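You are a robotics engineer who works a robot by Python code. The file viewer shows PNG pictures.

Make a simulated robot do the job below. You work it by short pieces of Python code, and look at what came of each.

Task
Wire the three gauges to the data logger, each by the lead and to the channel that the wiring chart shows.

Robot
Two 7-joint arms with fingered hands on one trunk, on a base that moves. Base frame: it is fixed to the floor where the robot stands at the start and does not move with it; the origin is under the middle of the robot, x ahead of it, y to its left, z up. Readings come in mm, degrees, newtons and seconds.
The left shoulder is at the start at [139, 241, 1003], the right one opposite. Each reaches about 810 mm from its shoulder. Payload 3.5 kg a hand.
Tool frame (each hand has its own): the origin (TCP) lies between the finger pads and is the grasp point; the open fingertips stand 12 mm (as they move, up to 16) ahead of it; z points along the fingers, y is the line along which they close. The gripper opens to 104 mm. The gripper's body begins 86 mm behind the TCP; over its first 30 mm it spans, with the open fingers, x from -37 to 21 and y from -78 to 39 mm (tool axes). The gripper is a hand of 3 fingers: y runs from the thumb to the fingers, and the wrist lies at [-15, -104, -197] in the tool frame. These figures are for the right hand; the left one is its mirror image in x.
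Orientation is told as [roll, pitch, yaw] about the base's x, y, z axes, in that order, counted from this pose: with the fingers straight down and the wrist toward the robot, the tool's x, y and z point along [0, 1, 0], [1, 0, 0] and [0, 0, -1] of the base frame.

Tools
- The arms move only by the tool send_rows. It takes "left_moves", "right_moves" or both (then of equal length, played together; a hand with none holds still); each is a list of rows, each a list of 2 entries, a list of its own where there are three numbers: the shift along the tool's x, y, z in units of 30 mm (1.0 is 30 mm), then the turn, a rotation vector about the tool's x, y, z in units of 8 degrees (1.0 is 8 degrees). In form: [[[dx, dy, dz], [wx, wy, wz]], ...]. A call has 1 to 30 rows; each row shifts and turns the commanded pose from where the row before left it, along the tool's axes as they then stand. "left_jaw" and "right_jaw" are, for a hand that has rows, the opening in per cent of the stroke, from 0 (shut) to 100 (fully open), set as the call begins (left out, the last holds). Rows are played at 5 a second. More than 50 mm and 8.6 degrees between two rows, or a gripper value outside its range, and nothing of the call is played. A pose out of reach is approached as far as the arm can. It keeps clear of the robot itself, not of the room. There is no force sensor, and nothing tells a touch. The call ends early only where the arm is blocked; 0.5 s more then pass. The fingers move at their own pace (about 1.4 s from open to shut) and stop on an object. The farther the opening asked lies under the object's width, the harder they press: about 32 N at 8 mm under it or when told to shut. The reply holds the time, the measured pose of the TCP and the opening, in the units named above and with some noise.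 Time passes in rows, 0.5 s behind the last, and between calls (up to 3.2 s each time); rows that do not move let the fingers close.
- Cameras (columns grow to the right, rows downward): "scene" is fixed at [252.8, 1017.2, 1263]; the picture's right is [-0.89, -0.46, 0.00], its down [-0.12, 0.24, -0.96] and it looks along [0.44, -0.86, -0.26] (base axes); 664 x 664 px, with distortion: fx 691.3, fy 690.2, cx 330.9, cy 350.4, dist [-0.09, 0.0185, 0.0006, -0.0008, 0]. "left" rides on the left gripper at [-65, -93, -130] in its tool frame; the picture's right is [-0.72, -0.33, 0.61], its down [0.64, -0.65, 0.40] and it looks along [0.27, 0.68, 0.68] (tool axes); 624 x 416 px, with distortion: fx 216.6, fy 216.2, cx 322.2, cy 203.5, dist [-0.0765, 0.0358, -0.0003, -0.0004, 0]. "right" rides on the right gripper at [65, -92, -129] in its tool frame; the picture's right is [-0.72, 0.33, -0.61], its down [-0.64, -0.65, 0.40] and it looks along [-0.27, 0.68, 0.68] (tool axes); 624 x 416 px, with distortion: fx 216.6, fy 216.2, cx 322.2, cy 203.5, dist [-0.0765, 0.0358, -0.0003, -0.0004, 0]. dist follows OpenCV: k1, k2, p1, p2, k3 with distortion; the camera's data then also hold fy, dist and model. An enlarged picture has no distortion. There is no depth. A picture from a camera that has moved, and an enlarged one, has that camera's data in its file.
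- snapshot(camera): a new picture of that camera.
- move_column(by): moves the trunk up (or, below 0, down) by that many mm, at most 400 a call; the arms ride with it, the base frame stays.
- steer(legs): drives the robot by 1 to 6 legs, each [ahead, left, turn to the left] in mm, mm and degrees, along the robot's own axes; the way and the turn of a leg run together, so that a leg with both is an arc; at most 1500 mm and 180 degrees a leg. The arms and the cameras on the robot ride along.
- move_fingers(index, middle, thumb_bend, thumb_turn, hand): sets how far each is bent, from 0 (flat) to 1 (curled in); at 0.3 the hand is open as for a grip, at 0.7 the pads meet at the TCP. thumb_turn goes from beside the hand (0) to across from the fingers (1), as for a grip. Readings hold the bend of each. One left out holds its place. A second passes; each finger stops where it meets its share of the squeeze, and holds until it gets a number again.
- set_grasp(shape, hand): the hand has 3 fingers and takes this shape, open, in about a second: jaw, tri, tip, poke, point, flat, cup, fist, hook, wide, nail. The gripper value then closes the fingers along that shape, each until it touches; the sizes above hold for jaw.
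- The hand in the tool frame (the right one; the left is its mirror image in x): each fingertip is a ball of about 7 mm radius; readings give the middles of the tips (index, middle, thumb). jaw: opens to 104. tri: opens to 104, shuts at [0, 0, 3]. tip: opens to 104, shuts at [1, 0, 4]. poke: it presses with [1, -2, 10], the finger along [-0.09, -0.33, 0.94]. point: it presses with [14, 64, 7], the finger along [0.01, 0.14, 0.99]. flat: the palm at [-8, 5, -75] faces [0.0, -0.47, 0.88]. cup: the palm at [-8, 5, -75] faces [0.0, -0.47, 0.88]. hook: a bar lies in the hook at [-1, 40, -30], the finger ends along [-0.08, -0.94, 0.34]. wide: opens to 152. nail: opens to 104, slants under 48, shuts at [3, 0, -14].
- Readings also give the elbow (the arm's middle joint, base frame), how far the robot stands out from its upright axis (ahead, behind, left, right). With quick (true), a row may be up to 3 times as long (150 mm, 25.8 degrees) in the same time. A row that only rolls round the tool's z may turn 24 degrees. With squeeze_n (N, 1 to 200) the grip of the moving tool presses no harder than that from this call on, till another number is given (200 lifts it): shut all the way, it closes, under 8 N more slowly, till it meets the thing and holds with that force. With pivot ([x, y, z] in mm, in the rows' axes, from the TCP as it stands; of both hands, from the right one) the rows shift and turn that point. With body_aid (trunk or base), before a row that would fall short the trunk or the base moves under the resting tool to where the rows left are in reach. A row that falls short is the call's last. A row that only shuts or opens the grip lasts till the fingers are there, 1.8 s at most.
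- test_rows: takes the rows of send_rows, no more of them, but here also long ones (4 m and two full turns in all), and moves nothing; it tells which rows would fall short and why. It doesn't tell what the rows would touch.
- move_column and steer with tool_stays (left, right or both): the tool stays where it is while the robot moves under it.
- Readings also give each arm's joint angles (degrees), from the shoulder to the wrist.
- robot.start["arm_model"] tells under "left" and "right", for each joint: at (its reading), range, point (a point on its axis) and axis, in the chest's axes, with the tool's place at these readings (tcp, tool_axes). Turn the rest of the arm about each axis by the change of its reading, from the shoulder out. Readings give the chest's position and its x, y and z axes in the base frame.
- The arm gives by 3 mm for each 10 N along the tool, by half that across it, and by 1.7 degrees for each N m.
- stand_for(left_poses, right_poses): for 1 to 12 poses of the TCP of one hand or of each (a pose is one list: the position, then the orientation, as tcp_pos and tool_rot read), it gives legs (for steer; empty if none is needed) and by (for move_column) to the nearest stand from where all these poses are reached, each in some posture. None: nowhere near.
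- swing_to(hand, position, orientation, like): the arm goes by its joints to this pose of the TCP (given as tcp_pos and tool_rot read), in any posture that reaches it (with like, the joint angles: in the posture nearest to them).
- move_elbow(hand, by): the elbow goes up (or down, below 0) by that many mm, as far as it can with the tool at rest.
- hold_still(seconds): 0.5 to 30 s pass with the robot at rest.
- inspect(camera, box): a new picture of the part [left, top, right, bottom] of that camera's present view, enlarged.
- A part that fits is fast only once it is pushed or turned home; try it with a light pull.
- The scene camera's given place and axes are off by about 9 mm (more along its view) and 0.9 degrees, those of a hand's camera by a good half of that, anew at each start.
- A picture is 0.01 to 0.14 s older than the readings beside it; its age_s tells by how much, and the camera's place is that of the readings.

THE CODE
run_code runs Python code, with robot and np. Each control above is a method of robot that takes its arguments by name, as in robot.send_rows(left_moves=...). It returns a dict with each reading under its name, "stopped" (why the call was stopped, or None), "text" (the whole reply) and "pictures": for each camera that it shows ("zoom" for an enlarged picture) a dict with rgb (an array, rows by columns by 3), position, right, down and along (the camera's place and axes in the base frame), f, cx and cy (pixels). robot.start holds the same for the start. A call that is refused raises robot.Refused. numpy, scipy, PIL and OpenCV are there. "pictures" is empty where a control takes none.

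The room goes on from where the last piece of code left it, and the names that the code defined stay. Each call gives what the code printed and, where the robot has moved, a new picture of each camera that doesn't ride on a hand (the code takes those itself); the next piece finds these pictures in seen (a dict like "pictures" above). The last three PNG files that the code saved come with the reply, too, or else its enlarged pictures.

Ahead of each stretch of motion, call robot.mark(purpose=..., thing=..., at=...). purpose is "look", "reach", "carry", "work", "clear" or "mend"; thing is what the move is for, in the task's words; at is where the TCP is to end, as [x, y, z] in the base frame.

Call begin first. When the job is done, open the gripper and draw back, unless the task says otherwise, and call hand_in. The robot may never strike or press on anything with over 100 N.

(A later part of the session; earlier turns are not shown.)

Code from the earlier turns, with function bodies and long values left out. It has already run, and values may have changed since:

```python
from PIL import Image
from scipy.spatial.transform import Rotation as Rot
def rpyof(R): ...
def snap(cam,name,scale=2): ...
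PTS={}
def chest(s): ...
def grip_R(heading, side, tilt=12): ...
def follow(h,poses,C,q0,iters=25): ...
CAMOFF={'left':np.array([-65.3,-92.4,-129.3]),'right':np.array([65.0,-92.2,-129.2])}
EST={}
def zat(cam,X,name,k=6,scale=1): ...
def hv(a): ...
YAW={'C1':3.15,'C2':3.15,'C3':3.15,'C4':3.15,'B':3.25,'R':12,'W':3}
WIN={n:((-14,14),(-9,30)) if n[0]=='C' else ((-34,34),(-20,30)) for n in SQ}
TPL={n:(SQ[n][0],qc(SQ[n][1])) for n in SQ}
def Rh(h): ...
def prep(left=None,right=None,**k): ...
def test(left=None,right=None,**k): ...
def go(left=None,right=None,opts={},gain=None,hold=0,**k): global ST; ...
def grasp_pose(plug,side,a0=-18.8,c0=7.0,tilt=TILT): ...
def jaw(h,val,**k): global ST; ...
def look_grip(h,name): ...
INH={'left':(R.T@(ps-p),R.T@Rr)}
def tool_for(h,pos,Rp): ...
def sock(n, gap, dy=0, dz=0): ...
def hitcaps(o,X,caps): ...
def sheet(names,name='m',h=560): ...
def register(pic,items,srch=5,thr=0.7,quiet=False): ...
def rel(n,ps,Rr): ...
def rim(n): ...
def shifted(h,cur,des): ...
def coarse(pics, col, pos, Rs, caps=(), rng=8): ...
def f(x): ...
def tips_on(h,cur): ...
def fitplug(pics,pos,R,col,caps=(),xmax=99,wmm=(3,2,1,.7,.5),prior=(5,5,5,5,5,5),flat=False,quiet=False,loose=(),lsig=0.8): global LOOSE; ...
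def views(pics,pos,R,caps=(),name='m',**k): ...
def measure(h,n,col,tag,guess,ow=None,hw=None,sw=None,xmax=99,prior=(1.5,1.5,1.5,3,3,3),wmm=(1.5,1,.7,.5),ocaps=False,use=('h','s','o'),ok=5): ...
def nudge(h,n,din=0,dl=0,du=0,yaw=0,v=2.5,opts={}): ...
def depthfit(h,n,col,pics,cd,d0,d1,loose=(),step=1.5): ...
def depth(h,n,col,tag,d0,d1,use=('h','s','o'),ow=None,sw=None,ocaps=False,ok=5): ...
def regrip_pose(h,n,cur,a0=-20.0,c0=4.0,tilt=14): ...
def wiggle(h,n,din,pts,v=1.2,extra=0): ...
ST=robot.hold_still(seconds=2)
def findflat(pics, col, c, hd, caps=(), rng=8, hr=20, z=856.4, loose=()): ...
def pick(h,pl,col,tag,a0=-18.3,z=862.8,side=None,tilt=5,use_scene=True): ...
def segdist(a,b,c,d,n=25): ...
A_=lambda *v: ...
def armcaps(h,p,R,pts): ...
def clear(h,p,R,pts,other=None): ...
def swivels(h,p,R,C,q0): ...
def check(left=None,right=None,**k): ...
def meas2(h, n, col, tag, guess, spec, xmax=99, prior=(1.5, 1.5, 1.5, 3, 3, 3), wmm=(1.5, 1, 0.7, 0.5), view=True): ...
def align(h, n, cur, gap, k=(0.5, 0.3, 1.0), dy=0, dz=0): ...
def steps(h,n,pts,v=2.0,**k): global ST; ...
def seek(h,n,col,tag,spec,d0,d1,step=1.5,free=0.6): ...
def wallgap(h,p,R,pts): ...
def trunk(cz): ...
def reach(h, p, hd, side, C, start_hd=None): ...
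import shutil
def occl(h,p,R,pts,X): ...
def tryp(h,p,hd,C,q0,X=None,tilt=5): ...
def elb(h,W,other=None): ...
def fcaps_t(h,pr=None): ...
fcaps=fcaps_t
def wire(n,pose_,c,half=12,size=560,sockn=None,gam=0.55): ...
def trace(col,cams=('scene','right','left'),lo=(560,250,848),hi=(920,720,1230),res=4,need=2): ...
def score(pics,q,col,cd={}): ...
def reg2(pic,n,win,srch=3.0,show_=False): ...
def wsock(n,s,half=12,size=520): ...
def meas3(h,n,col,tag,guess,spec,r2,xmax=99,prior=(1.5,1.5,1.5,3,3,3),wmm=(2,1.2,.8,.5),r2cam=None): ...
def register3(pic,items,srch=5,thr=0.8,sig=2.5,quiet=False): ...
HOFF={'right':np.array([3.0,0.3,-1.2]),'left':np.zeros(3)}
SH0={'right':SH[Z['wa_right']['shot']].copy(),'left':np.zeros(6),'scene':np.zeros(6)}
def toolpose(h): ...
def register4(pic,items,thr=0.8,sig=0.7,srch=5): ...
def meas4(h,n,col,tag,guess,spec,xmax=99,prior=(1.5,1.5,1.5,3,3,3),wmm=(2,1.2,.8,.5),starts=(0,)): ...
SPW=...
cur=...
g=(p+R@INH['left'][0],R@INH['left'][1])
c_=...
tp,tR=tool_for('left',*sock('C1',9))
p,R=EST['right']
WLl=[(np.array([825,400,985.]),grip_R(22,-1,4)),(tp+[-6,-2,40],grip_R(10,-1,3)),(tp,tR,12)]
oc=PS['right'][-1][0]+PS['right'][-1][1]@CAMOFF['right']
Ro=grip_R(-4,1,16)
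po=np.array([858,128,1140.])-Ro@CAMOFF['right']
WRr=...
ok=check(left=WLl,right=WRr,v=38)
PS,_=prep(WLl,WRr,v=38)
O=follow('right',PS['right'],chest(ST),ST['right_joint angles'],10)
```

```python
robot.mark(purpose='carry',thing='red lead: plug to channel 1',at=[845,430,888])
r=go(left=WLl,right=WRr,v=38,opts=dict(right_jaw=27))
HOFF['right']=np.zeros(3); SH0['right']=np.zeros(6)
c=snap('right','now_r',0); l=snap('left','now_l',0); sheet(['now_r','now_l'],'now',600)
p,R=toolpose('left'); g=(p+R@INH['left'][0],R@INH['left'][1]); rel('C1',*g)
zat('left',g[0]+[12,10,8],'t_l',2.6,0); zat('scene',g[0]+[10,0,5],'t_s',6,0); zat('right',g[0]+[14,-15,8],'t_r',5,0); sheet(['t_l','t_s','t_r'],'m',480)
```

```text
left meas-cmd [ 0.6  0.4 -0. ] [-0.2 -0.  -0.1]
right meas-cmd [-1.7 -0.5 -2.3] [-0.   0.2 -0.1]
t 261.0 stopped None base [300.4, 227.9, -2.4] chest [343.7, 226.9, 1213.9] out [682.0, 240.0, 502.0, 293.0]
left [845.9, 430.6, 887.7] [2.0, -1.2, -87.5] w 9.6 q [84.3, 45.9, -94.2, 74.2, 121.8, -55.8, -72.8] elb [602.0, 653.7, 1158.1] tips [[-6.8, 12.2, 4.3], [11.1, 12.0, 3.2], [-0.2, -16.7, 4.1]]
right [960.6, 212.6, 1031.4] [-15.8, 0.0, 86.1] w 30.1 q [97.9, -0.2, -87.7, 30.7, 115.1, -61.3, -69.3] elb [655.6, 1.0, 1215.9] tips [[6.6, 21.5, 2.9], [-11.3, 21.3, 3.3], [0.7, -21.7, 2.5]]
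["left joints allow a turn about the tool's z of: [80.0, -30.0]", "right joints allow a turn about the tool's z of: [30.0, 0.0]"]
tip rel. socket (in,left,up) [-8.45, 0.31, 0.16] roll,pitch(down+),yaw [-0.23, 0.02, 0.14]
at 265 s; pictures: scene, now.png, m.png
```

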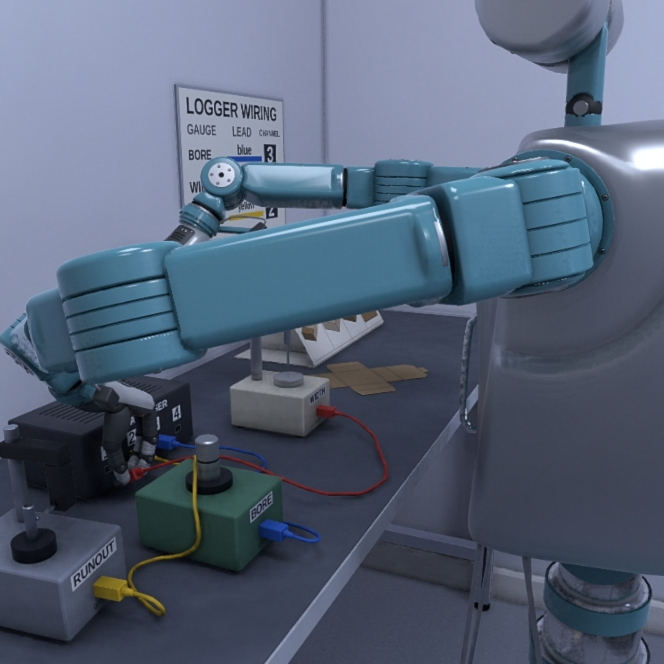

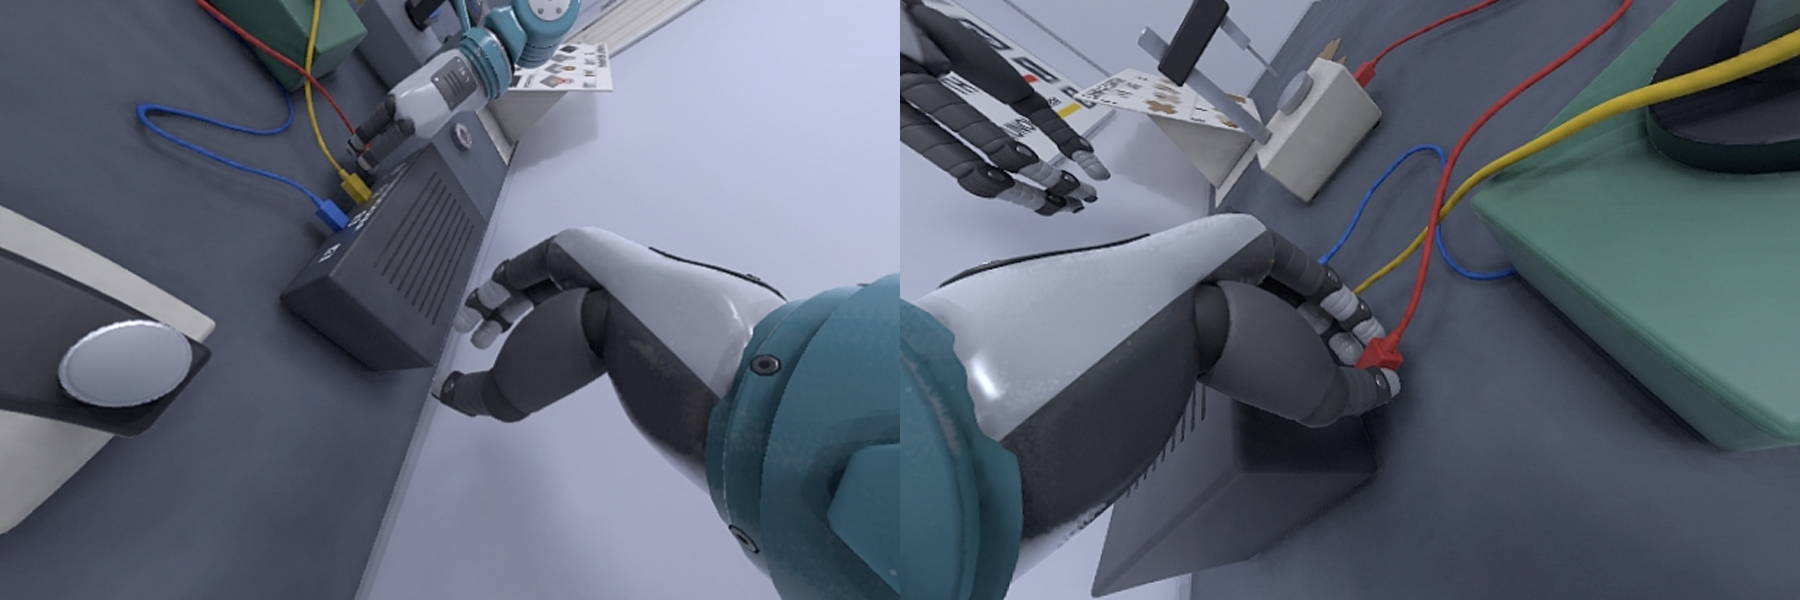

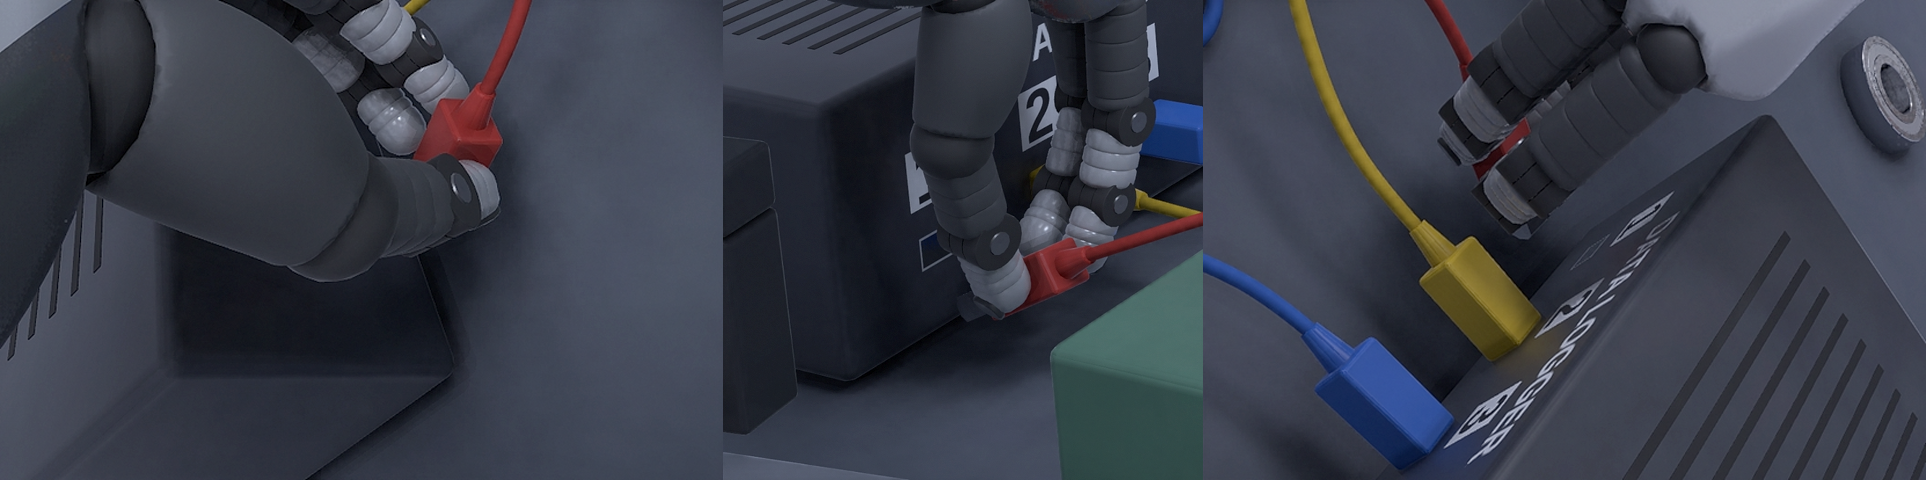

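```python
def scanpitch(h,pics,col,pits,loose=(),pivs=(-14,-20)):
    p,R=toolpose(h); caps=fcaps(h); res=[]; m=1 if h=='left' else -1
    for pit in pits:
      for piv in pivs:
        R0=R@(Rot.from_euler('xyz',[180,-3,0],degrees=True) if h=='left' else Rot.from_euler('xyz',[180,-3,180],degrees=True)).as_matrix(); p0=p+R@np.array([17.5*m,-0.5,6.5]); c=p0+R0@[piv,0,2.5]
        Rn=R0@Rot.from_euler('y',pit,degrees=True).as_matrix(); pn=c-Rn@[piv,0,2.5]
        try: q=fitplug(pics,pn,Rn,col,caps=caps,wmm=(2.5,1.5,.8,.5),prior=(2,1,2,4,6,4),quiet=True,loose=loose)
        except Exception as e: continue
        res.append((score(pics,q,col,{k:caps for k in pics}),pit,piv,q))
    res.sort(key=lambda x:-x[0]); print([(r[0],r[1],r[2]) for r in res[:5]])
    q=fitplug(pics,*res[0][3],col,caps=caps,wmm=(1,.7,.5),prior=(2,1,2,4,6,4),loose=loose); tips_on(h,q); views(pics,*q,caps,half=30); return q
p,R=toolpose('left'); zat('left',p+[4,0,-6],'u_l',4,0); zat('scene',p+[4,0,-6],'u_s',8,0); zat('right',p+[4,0,-6],'u_r',6,0)
q=scanpitch('left',['u_l','u_s','u_r'],'red',(15,22,29,36,43),loose=['u_l','u_r']); rel('C1',*q)
shutil.copy('m.png','m0.png')
zat('scene',np.array([790,400,895.]),'t_s',4,0); zat('right',np.array([790,400,895.]),'t_r',3,0); sheet(['t_s','t_r'],'m',640)
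```

```text
[(np.int64(186), 22, -20), (np.int64(186), 29, -20), (np.int64(184), 29, -14), (np.int64(171), 36, -14), (np.int64(168), 36, -20)]
plug [859.28, 433.17, 872.85] roll,pitch,head [5.42, 28.39, 5.89] n [50, 99, 43] med 0.034 sd [0.5, 0.47, 0.04, 0.28, 0.13, 0.39] loose [0.21, 0.06, -0.14, -1.77, -0.1, -0.03]
tips in plug frame [[-23.6, -13.2, 0.8], [-8.7, -13.1, 10.8], [-16.2, 15.5, 1.8]]
in hand [13.  -2.5 15.5] [-173.1  -30.3   -4.1]
tip rel. socket (in,left,up) [-14.01, 2.52, -15.43] roll,pitch(down+),yaw [5.42, 28.39, 2.63]
at 265 s; pictures: m0.png, m.png
```

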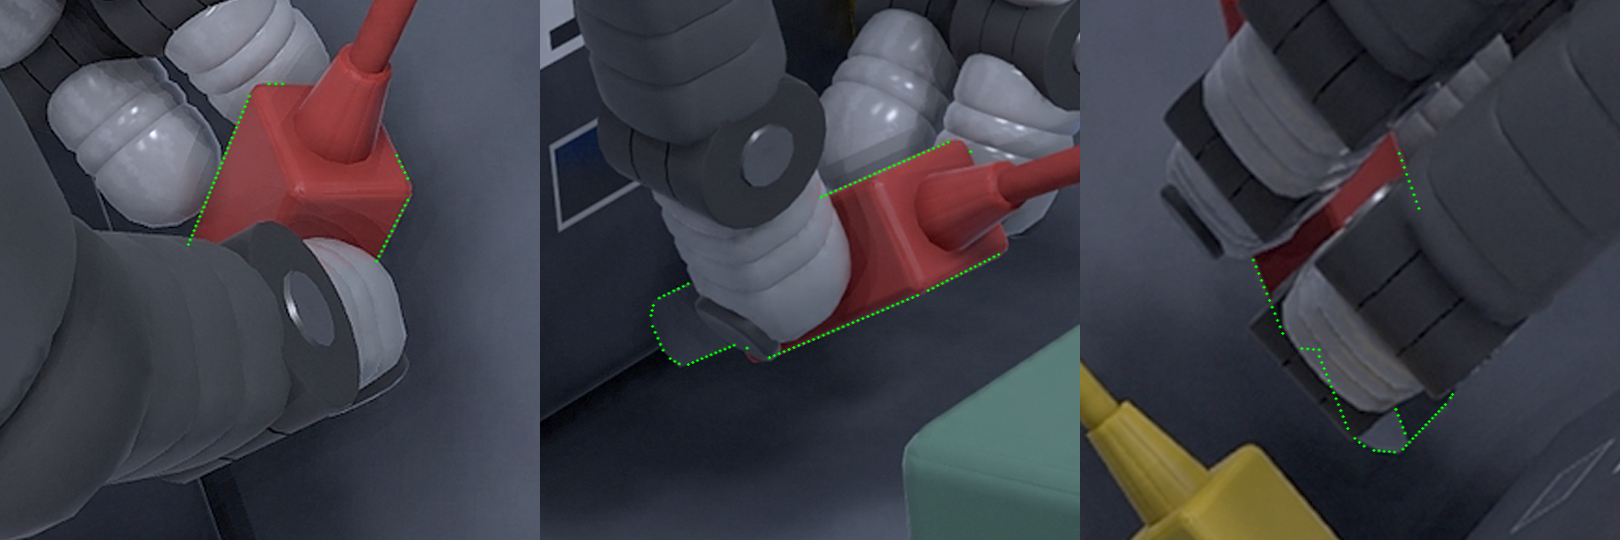

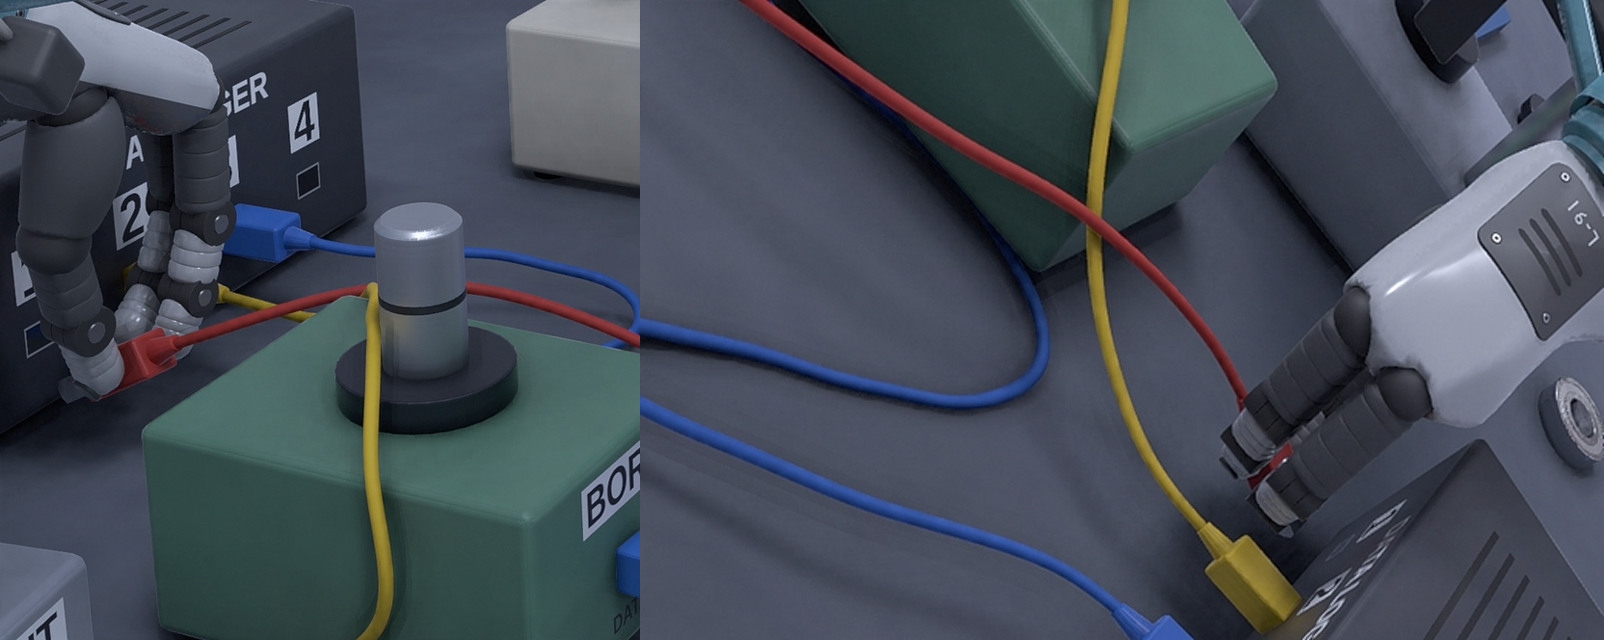

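```python
robot.mark(purpose='mend',thing='red plug tipped in the fingers: level it on the table',at=[838,446,863])
pl,Rl=EST['left']; R5=grip_R(2.4,-1,5)
W_=[(np.array([843,445,879.]),R5,9),(np.array([840,446,869.]),R5,6),(np.array([837.5,446,862.6]),R5,4)]
if check(left=W_,w=3):
    r=go(left=W_,w=3,gain=0)
    p,R=toolpose('left'); zat('left',p+[4,0,-6],'u_l',4,0); zat('scene',p+[4,0,-6],'u_s',8,0); zat('right',p+[4,0,-6],'u_r',6,0)
    q=scanpitch('left',['u_l','u_s','u_r'],'red',(0,6,12,20),loose=['u_l','u_r']); print(ST['left_bend'])
```

```text
{'left': (27, 'fore', 'Rpost', 6), 'both': (176, 'fing', 'fing', 0)}
left err 0.0 marg 44 elbz 1131 j4min 75 [ 75.  49. -83.  77. 112. -56. -72.] elbow [ 586.   666.1 1130.6]
rows 7 every row is in reach
left 
left meas-cmd [-0.5 -0.2  0.4] [ 0.1 -0.2 -0.2]
t 266.5 stopped None base [300.4, 227.9, -2.4] chest [343.6, 226.9, 1213.9] out [683.0, 240.0, 514.0, 293.0]
left [837.0, 445.8, 863.0] [4.8, 0.1, -87.4] w 9.6 q [81.5, 49.0, -94.5, 77.6, 118.7, -51.3, -74.3] elb [589.3, 667.3, 1150.8] tips [[-6.8, 12.2, 4.3], [11.1, 12.0, 3.2], [-0.7, -16.5, 4.1]]
["left joints allow a turn about the tool's z of: [110.0, -30.0]"]
[(np.int64(162), 0, -14), (np.int64(162), 0, -20), (np.int64(162), 6, -14), (np.int64(162), 6, -20), (np.int64(134), 12, -14)]
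plug [852.96, 449.54, 856.95] roll,pitch,head [0.15, 7.3, 5.96] n [49, 67, 34] med 0.025 sd [0.4, 0.42, 0.23, 0.56, 0.27, 0.41] loose [0.02, -0.64, 0.67, -0.18, -0.04, -0.19]
tips in plug frame [[-23.1, -13.8, -1.5], [-5.9, -14.7, 3.3], [-15.6, 14.5, 0.2]]
in hand [15.3 -3.   7.6] [-179.7  -12.1   -3.4]
[0.65, 0.66, 0.66, 1.0]
at 269 s; pictures: scene, m.png
```

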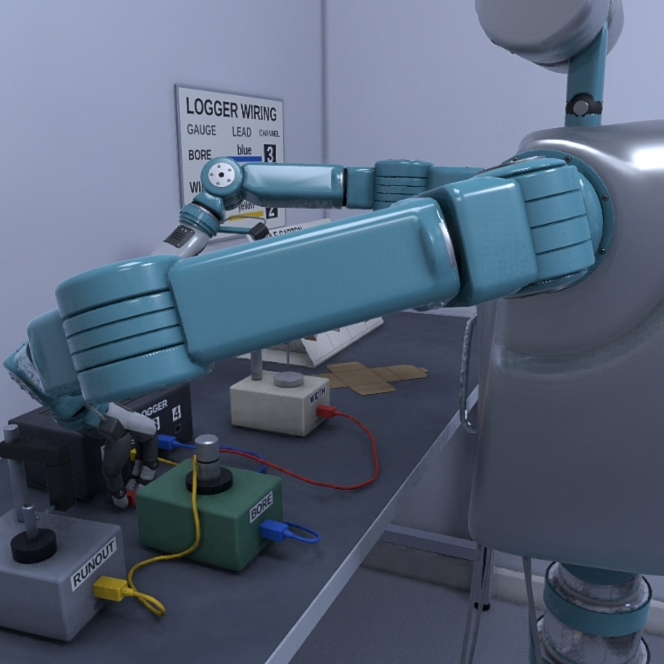

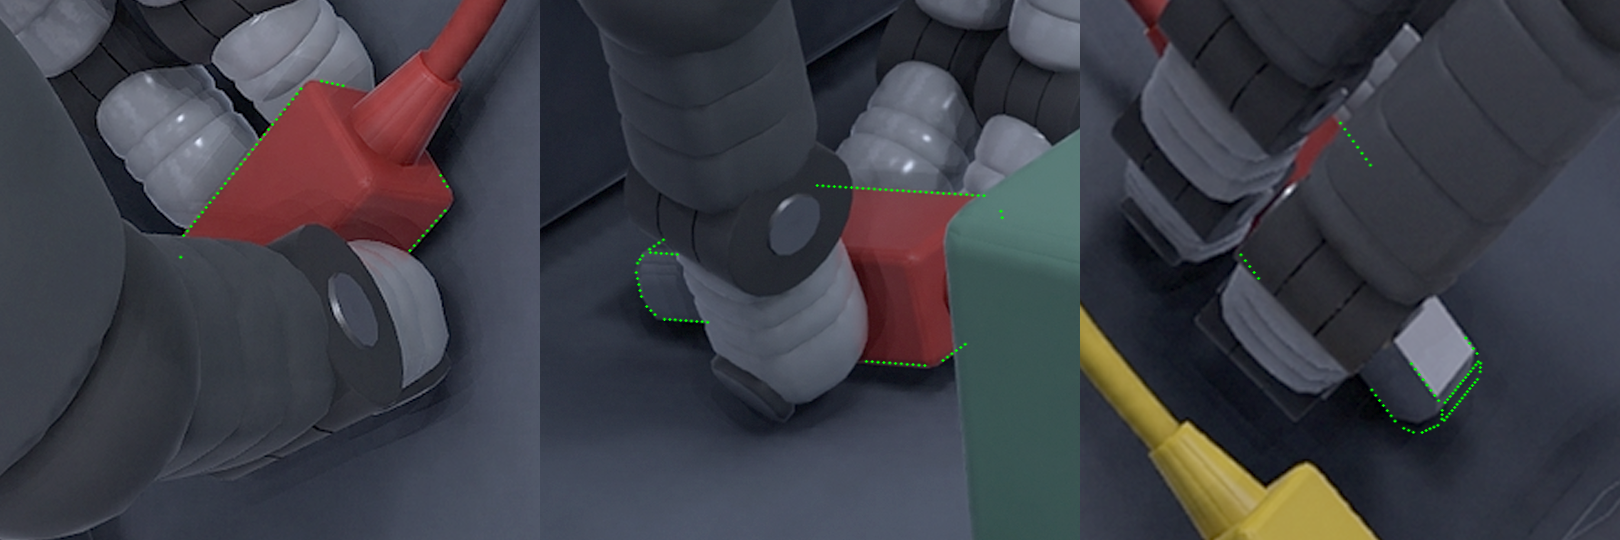

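```python
zat('right',PTS['C1']+[-12,-10,0],'v_r',6,0); zat('scene',PTS['C1']+[-12,-10,0],'v_s',6,0)
print(TPL['C1'],WIN['C1'])
for nm,win in(('C1',((-9,9),(-7,7))),('C1l',((-11,11),(9,30))),('C2l',((-11,11),(12,30))),('C1l',((-10,70),(12,45)))): reg2('v_r',nm,win)
reg2('v_r','C1',((-9,9),(-7,7)))
Image.fromarray(np.hstack([wsock('v_r','C1',half=24),wsock('v_s','C1',half=24)])).save('m.png')
p,R=toolpose('left'); zat('left',p+[4,0,-6],'u_l',4,0); zat('scene',p+[4,0,-6],'u_s',8,0); zat('right',p+[4,0,-6],'u_r',6,0)
q=fitplug(['u_l','u_s','u_r'],*q,'red',caps=fcaps('left'),wmm=(1.5,1,.7,.5),prior=(2,1,2,4,6,4),loose=['u_l']); tips_on('left',q)
```

```text
('s_log', array([160. , 458.4])) ((-14, 14), (-9, 30))
 reg2 v_r C1 0.809 shift mm [-1.2 -0.9] [ 0.8  0.5  0.4 -0.   0.   0. ]
 reg2 v_r C1l 0.945 shift mm [-1.2 -0.9] [ 0.8  0.5  0.4 -0.   0.   0. ]
 reg2 v_r C2l 0.958 shift mm [-1.1 -0.8] [ 0.8  0.5  0.4 -0.   0.   0. ]
 reg2 v_r C1l 0.86 shift mm [-1.2 -0.7] [ 0.9  0.4  0.4 -0.   0.   0. ]
 reg2 v_r C1 0.809 shift mm [-1.2 -0.9] [ 0.8  0.5  0.4 -0.   0.   0. ]
plug [852.89, 449.69, 857.08] roll,pitch,head [0.04, 7.27, 6.12] n [49, 68, 62] med 0.035 sd [0.05, 0.07, 0.05, 0.52, 0.19, 0.29] loose [0.13, -0.8, 0.63]
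tips in plug frame [[-23.1, -13.9, -1.6], [-5.9, -14.8, 3.2], [-15.5, 14.4, 0.1]]
in hand [15.2 -3.1  7.5] [-179.8  -12.1   -3.6]
at 269 s; pictures: m.png
```

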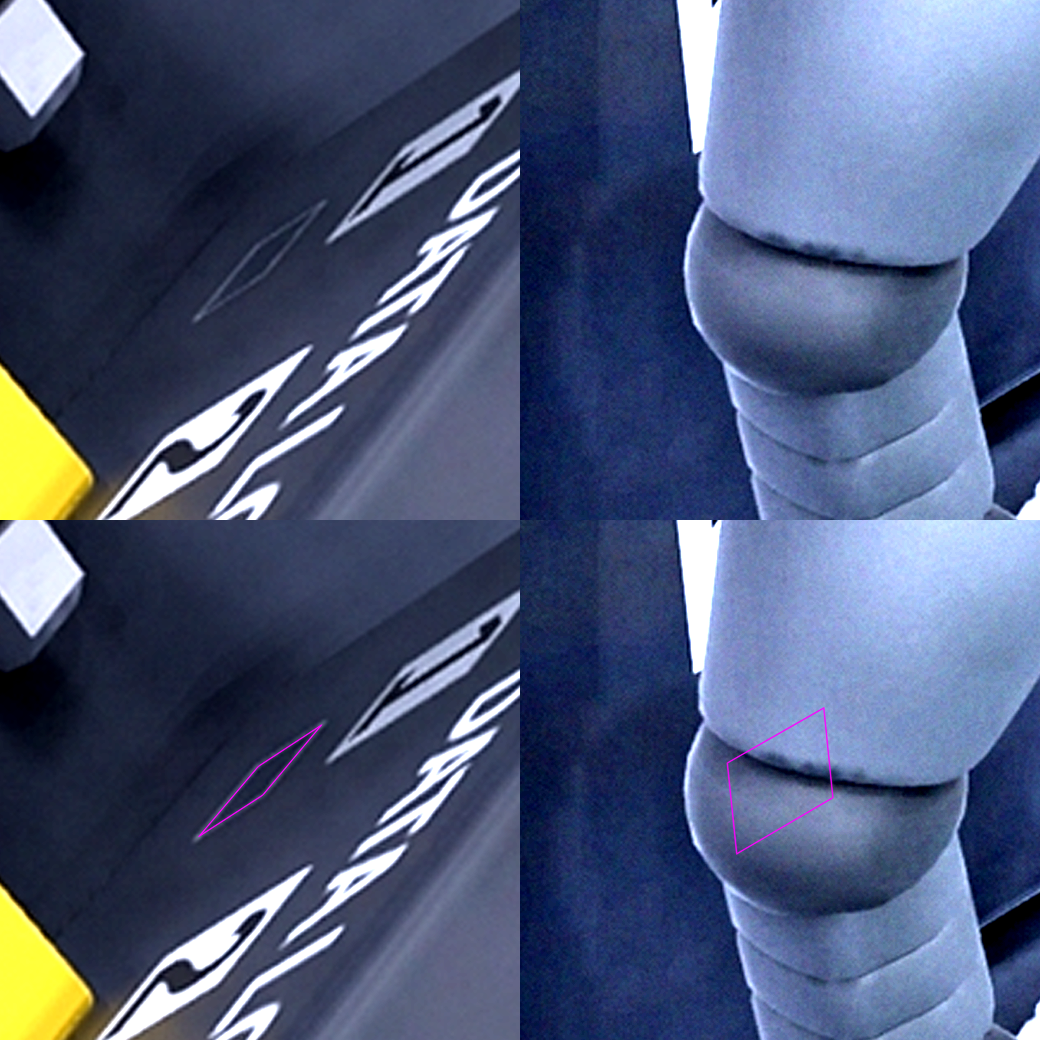

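```python
steps('left','C1',[(0,0,0.3)]*4,left_jaw=7.5); print(ST['left_bend'])
SPC=[('left',3.5,(0,3,0),[]),('scene',6,(5,0,5),[('C4l',((-11,11),(10,30)))]),('right',6,(12,-10,3),('C1l',((-11,11),(9,30))))]
cur=meas4('left','C1','red','ca',q,SPC,prior=(2,2,2,4,4,4))
shutil.copy('m.png','m0.png')
e=Rot.from_matrix(Rh(YAW['C1']).T@cur[1]).as_euler('xyz',degrees=True)
if abs(e[0])<8 and abs(e[1])<13:
    robot.mark(purpose='carry',thing='red lead: plug to channel 1',at=[852,430,888])
    des,wp=align('left','C1',cur,4.5,k=(0.8,0.85,1.0))
    p,R=EST['left']; print(np.round(wp[0]-p,1),rpyof(wp[1]))
    r=go(left=[(p+(wp[0]-p)*[0.35,0.35,0.85],wp[1],10),(wp[0],wp[1],7)],w=3)
    cur=meas4('left','C1','red','cb',des,SPC,prior=(2,2,2,4,6,4),wmm=(3,2,1.2,.8,.5))
```

```text
left meas-cmd [-0.6 -0.2 -0.3]
t 270.0 stopped None base [300.4, 227.9, -2.4] chest [343.7, 226.9, 1213.9] out [683.0, 240.0, 514.0, 293.0]
left [836.9, 445.8, 862.6] [4.8, 0.1, -87.4] w 11.8 q [81.5, 49.0, -94.5, 77.5, 118.8, -51.4, -74.4] elb [591.3, 665.4, 1148.9] tips [[-6.8, 12.2, 4.3], [11.1, 12.0, 3.2], [0.6, -13.5, 3.5]]
["left joints allow a turn about the tool's z of: [110.0, -30.0]"]
[0.67, 0.67, 0.65, 1.0]
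 reg ca_left [] [0. 0. 0.]
 reg ca_scene [('C4l', 0.0, None)] [0. 0. 0.]
 reg2 ca_right C1l 0.956 shift mm [-1.2 -0.9] [ 0.8  0.5  0.4 -0.   0.   0. ]
plug [853.05, 448.76, 857.35] roll,pitch,head [1.56, 9.04, 4.96] n [48, 69, 65] med 0.039 sd [0.05, 0.07, 0.04, 0.46, 0.17, 0.29] loose [0.21, -1.07, 0.48]
tip rel. socket (in,left,up) [-17.92, 18.3, -26.76] roll,pitch(down+),yaw [1.56, 9.04, 1.7]
tips in plug frame [[-22.8, -13.5, -2.3], [-5.7, -13.9, 3.0], [-14.8, 11.9, -0.3]]
in hand [15.4 -2.2  7.1] [-178.3  -13.8   -2.4]
[ 13.6 -16.6  22.9] [ 12.7  -0.9 -89.3]
left meas-cmd [-1.5 -0.8  0.6] [-0.1 -0.2  0.1]
t 271.8 stopped None base [300.4, 227.9, -2.4] chest [343.8, 226.8, 1213.6] out [683.0, 240.0, 521.0, 293.0]
left [849.6, 428.6, 886.4] [12.5, -1.0, -89.4] w 10.5 q [84.2, 50.4, -95.5, 83.4, 116.2, -45.2, -74.3] elb [589.6, 668.6, 1160.6] tips [[-6.8, 12.2, 4.3], [11.1, 12.0, 3.2], [0.6, -13.5, 3.5]]
["left joints allow a turn about the tool's z of: [130.0, -20.0]"]
 reg cb_left [] [0. 0. 0.]
 reg cb_scene [('C4l', 0.08, [-2.69, -0.44])] [0. 0. 0.]
 reg2 cb_right C1l 0.868 shift mm [-1.  -1.2] [ 0.6  0.7  0.4 -0.   0.   0. ]
plug [867.12, 431.2, 881.67] roll,pitch,head [0.7, 1.5, 3.19] n [48, 62, 78] med 0.037 sd [0.05, 0.07, 0.05, 0.5, 0.22, 0.31] loose [-0.29, -1.43, 0.85]
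tip rel. socket (in,left,up) [-4.72, -0.44, -0.73] roll,pitch(down+),yaw [0.7, 1.5, -0.07]
tips in plug frame [[-23.2, -13.6, -1.4], [-6.1, -14.0, 4.0], [-15.1, 11.8, 0.5]]
in hand [15.5 -2.4  8.1] [-177.7  -13.9   -2.7]
at 272 s; pictures: scene, m0.png, m.png
```

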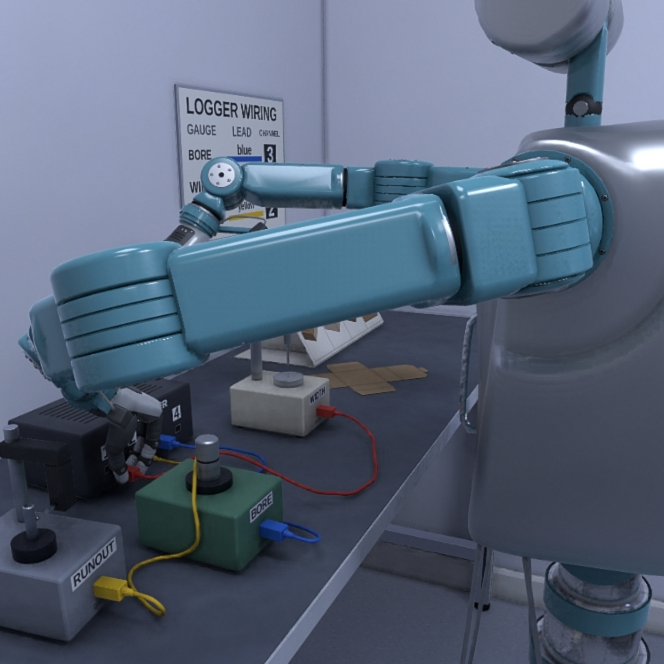

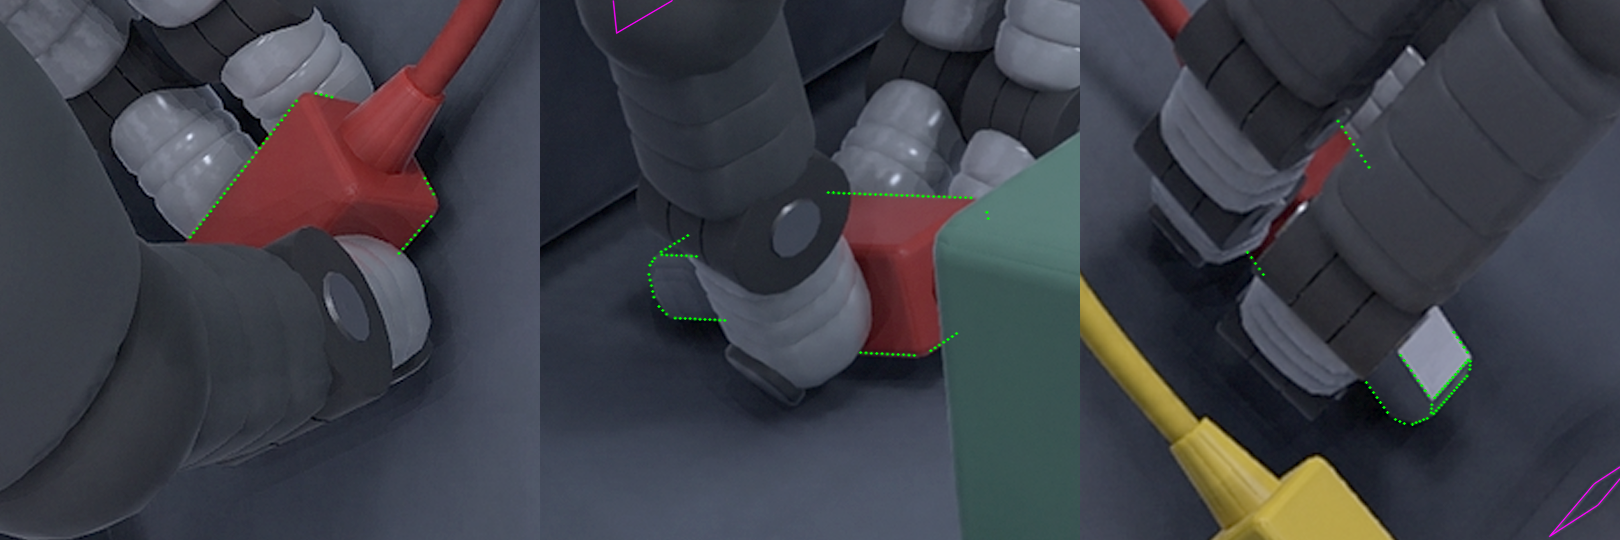

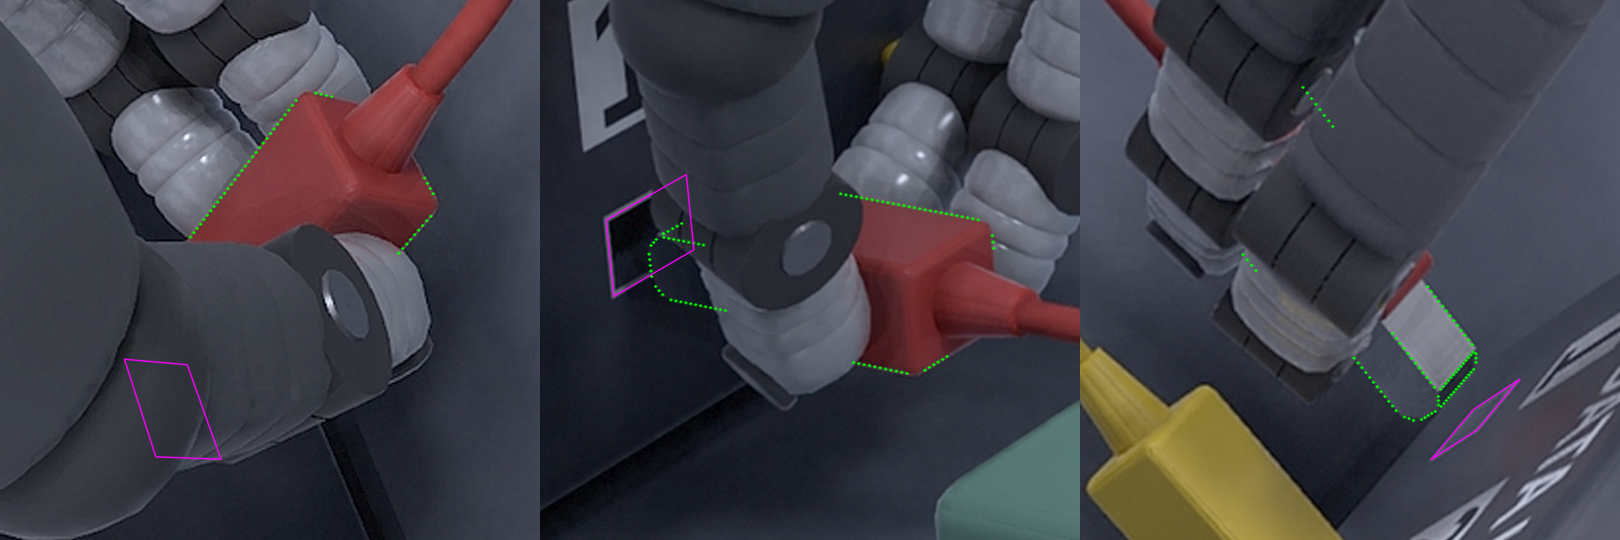

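```python
robot.mark(purpose='work',thing='red lead plug into channel 1',at=[866,430,887])
steps('left','C1',[(1.5,0.25,0.4),(2.9,0.4,0.7),(3.8,0.4,0.7)])
g=(cur[0]+3.8*hv(YAW['C1'])+0.4*hv(YAW['C1']+90)+[0,0,0.7],cur[1])
cur=meas4('left','C1','red','c1e',g,SPC,xmax=12)
```

```text
left meas-cmd [-1.   0.2 -1. ]
t 272.6 stopped None base [300.4, 227.9, -2.4] chest [343.8, 226.8, 1213.6] out [683.0, 240.0, 518.0, 293.0]
left [853.8, 430.2, 885.5] [12.5, -1.0, -89.4] w 11.0 q [84.0, 49.9, -95.1, 82.1, 116.7, -45.8, -75.1] elb [590.8, 673.1, 1161.8] tips [[-6.2, 10.8, 3.6], [11.1, 12.0, 3.2], [0.6, -13.5, 3.5]]
["left joints allow a turn about the tool's z of: [130.0, -20.0]"]
 reg c1e_left [] [0. 0. 0.]
 reg c1e_scene [('C4l', 0.0, None)] [0. 0. 0.]
 reg2 c1e_right C1l 0.888 shift mm [-1.1 -0.8] [ 0.8  0.5  0.4 -0.   0.   0. ]
plug [870.88, 432.19, 881.74] roll,pitch,head [0.35, 0.84, 3.74] n [48, 53, 51] med 0.029 sd [0.07, 0.07, 0.05, 0.52, 0.21, 0.29] loose [0.69, -0.14, 0.29]
tip rel. socket (in,left,up) [-0.9, 0.46, -0.49] roll,pitch(down+),yaw [0.35, 0.84, 0.48]
tips in plug frame [[-22.3, -11.7, -0.8], [-5.7, -13.7, 3.6], [-14.4, 12.2, 0.3]]
in hand [15.1 -2.1  7.5] [-177.9  -13.3   -3.2]
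at 273 s; pictures: scene, m.png
```

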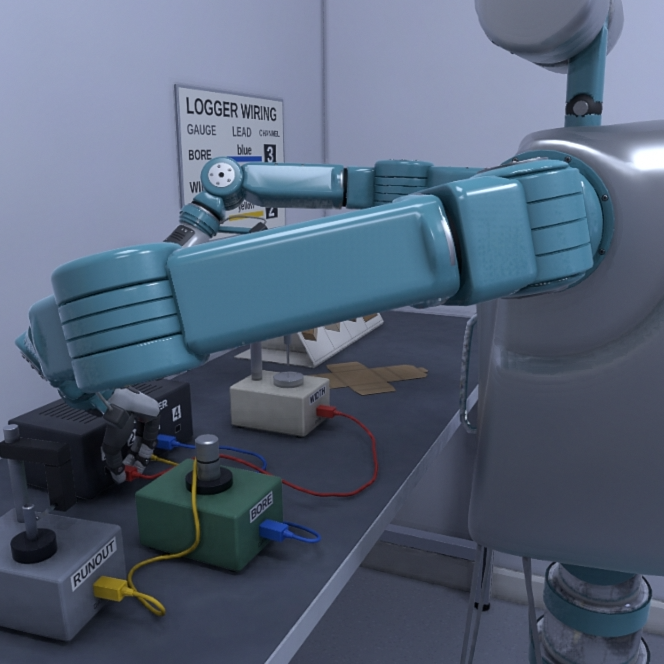

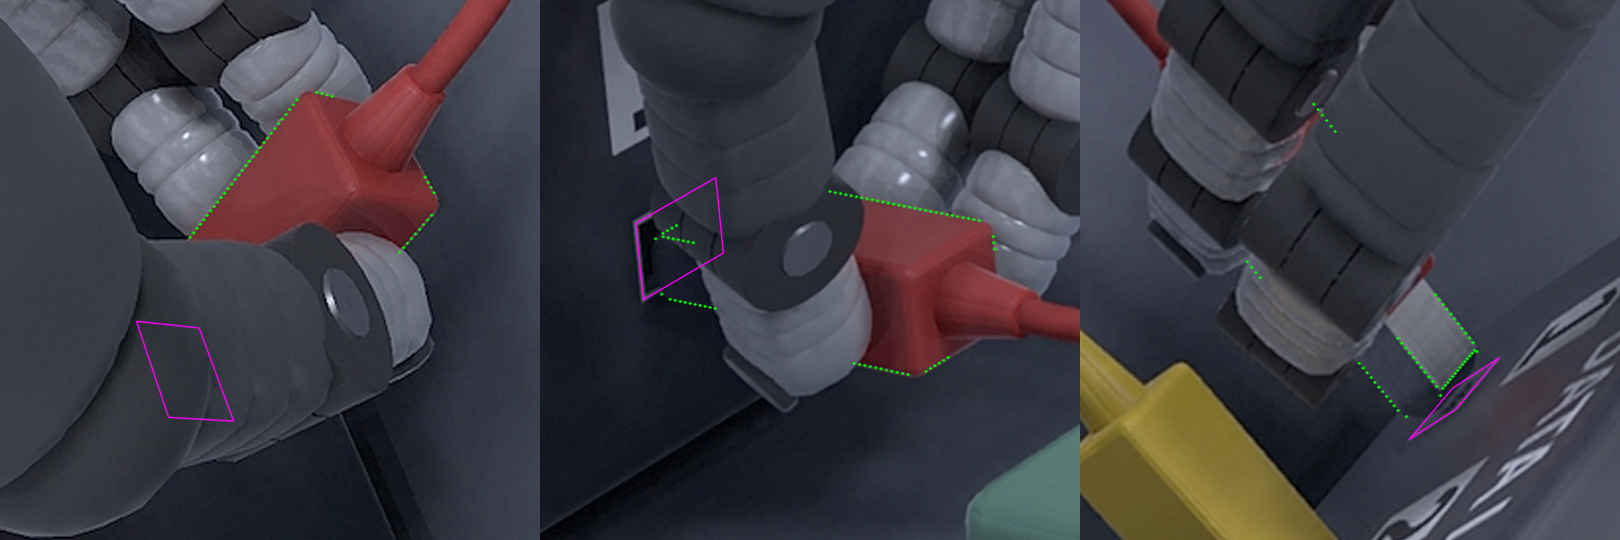

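```python
steps('left','C1',[(0.1,-0.45,0.5),(0.6,-0.45,0.55),(1.7,-0.45,0.55),(3.0,-0.4,0.55)])
g=(cur[0]+2.8*hv(YAW['C1'])-0.4*hv(YAW['C1']+90)+[0,0,0.5],cur[1])
cur=meas4('left','C1','red','c1f',g,SPC,xmax=10,starts=(0,-1.5))
```

```text
left meas-cmd [-1.3 -1.5 -1. ]
t 273.7 stopped None base [300.4, 227.9, -2.4] chest [343.8, 226.8, 1213.6] out [683.0, 240.0, 516.0, 293.0]
left [856.6, 428.3, 886.0] [12.5, -1.0, -89.4] w 11.0 q [84.0, 49.4, -94.8, 81.2, 116.9, -46.3, -75.4] elb [592.5, 671.6, 1156.5] tips [[-6.2, 10.8, 3.6], [11.1, 12.0, 3.2], [0.6, -13.5, 3.5]]
["left joints allow a turn about the tool's z of: [120.0, -20.0]"]
 reg c1f_left [] [0. 0. 0.]
 reg c1f_scene [('C4l', 0.0, None)] [0. 0. 0.]
 reg2 c1f_right C1l 0.885 shift mm [-1.3 -0.9] [ 0.8  0.5  0.4 -0.   0.   0. ]
plug [873.92, 432.25, 882.39] roll,pitch,head [0.58, 1.3, 3.77] n [45, 50, 29] med 0.031 sd [0.23, 0.09, 0.06, 0.54, 0.31, 0.41] loose [0.32, 0.19, 0.05]
tip rel. socket (in,left,up) [2.14, 0.35, 0.04] roll,pitch(down+),yaw [0.58, 1.3, 0.51]
tips in plug frame [[-22.6, -12.3, -1.0], [-5.9, -14.3, 3.6], [-14.6, 11.7, 0.1]]
in hand [15.3 -2.7  7.5] [-177.7  -13.7   -3.3]
at 274 s; pictures: scene, m.png
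```

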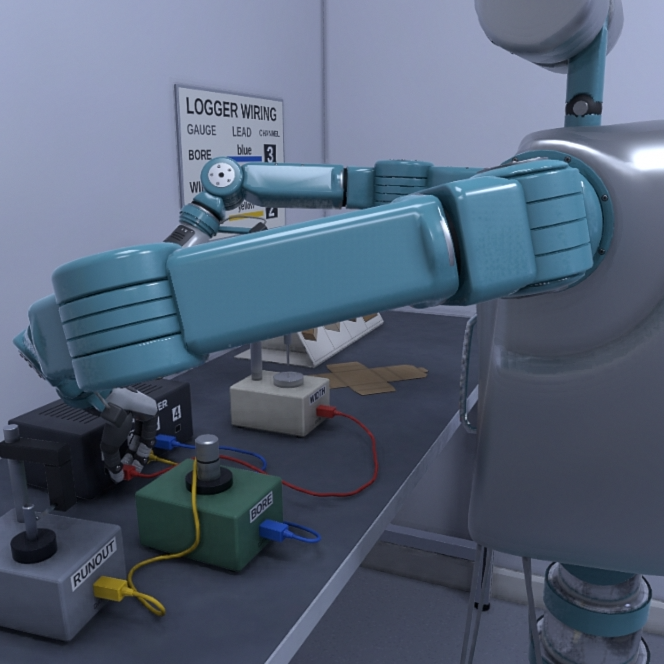

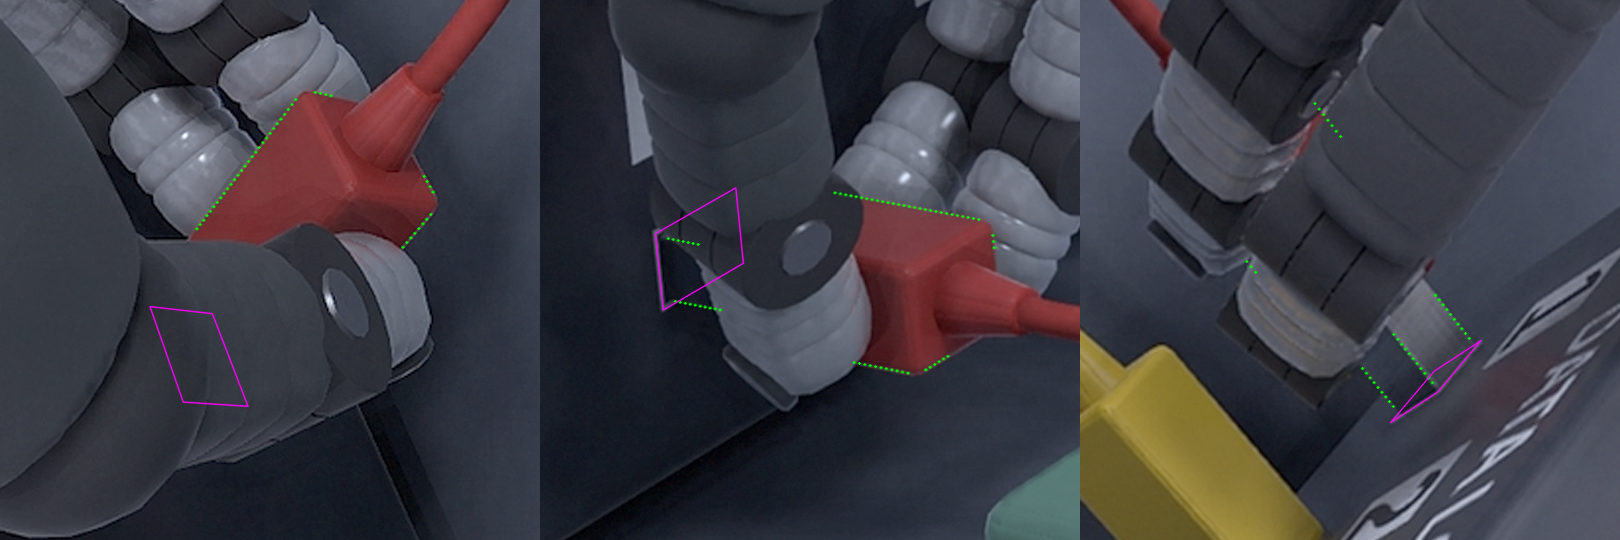

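```python
steps('left','C1',[(1.5,0.2,0),(3,0.8,0),(4.6,1.6,0),(6.2,2.3,0)])
g=sock('C1',-5.5)
cur=meas4('left','C1','red','c1g',g,SPC,xmax=6,starts=(0,-1.5,1.5))
```

```text
left meas-cmd [-1.9 -0.6  0.3]
t 274.9 stopped None base [300.4, 227.8, -2.4] chest [343.5, 226.6, 1213.6] out [682.0, 240.0, 513.0, 294.0]
left [862.0, 431.8, 887.3] [12.3, -1.1, -89.4] w 11.0 q [83.7, 48.6, -94.1, 79.2, 117.8, -47.4, -76.8] elb [594.3, 664.9, 1160.5] tips [[-5.7, 12.3, 3.4], [11.1, 12.0, 3.2], [-1.6, -13.0, 3.2]]
["left joints allow a turn about the tool's z of: [120.0, -20.0]"]
 reg c1g_left [] [0. 0. 0.]
 reg c1g_scene [('C4l', 0.0, None)] [0. 0. 0.]
 reg2 c1g_right C1l 0.903 shift mm [-1.3 -0.9] [ 0.8  0.5  0.4 -0.   0.   0. ]
plug [878.21, 432.53, 882.59] roll,pitch,head [-0.88, 3.23, 1.69] n [46, 46, 9] med 0.016 sd [0.23, 0.15, 0.12, 0.7, 0.44, 0.48] loose [0.26, -0.48, 0.72]
tip rel. socket (in,left,up) [6.41, -0.08, -0.2] roll,pitch(down+),yaw [-0.88, 3.23, -1.57]
tips in plug frame [[-20.5, -12.6, -0.8], [-4.4, -12.6, 3.9], [-16.1, 12.7, 0.4]]
in hand [14.  -0.7  8. ] [-179.5  -15.5   -1.2]
at 275 s; pictures: scene, m.png
```

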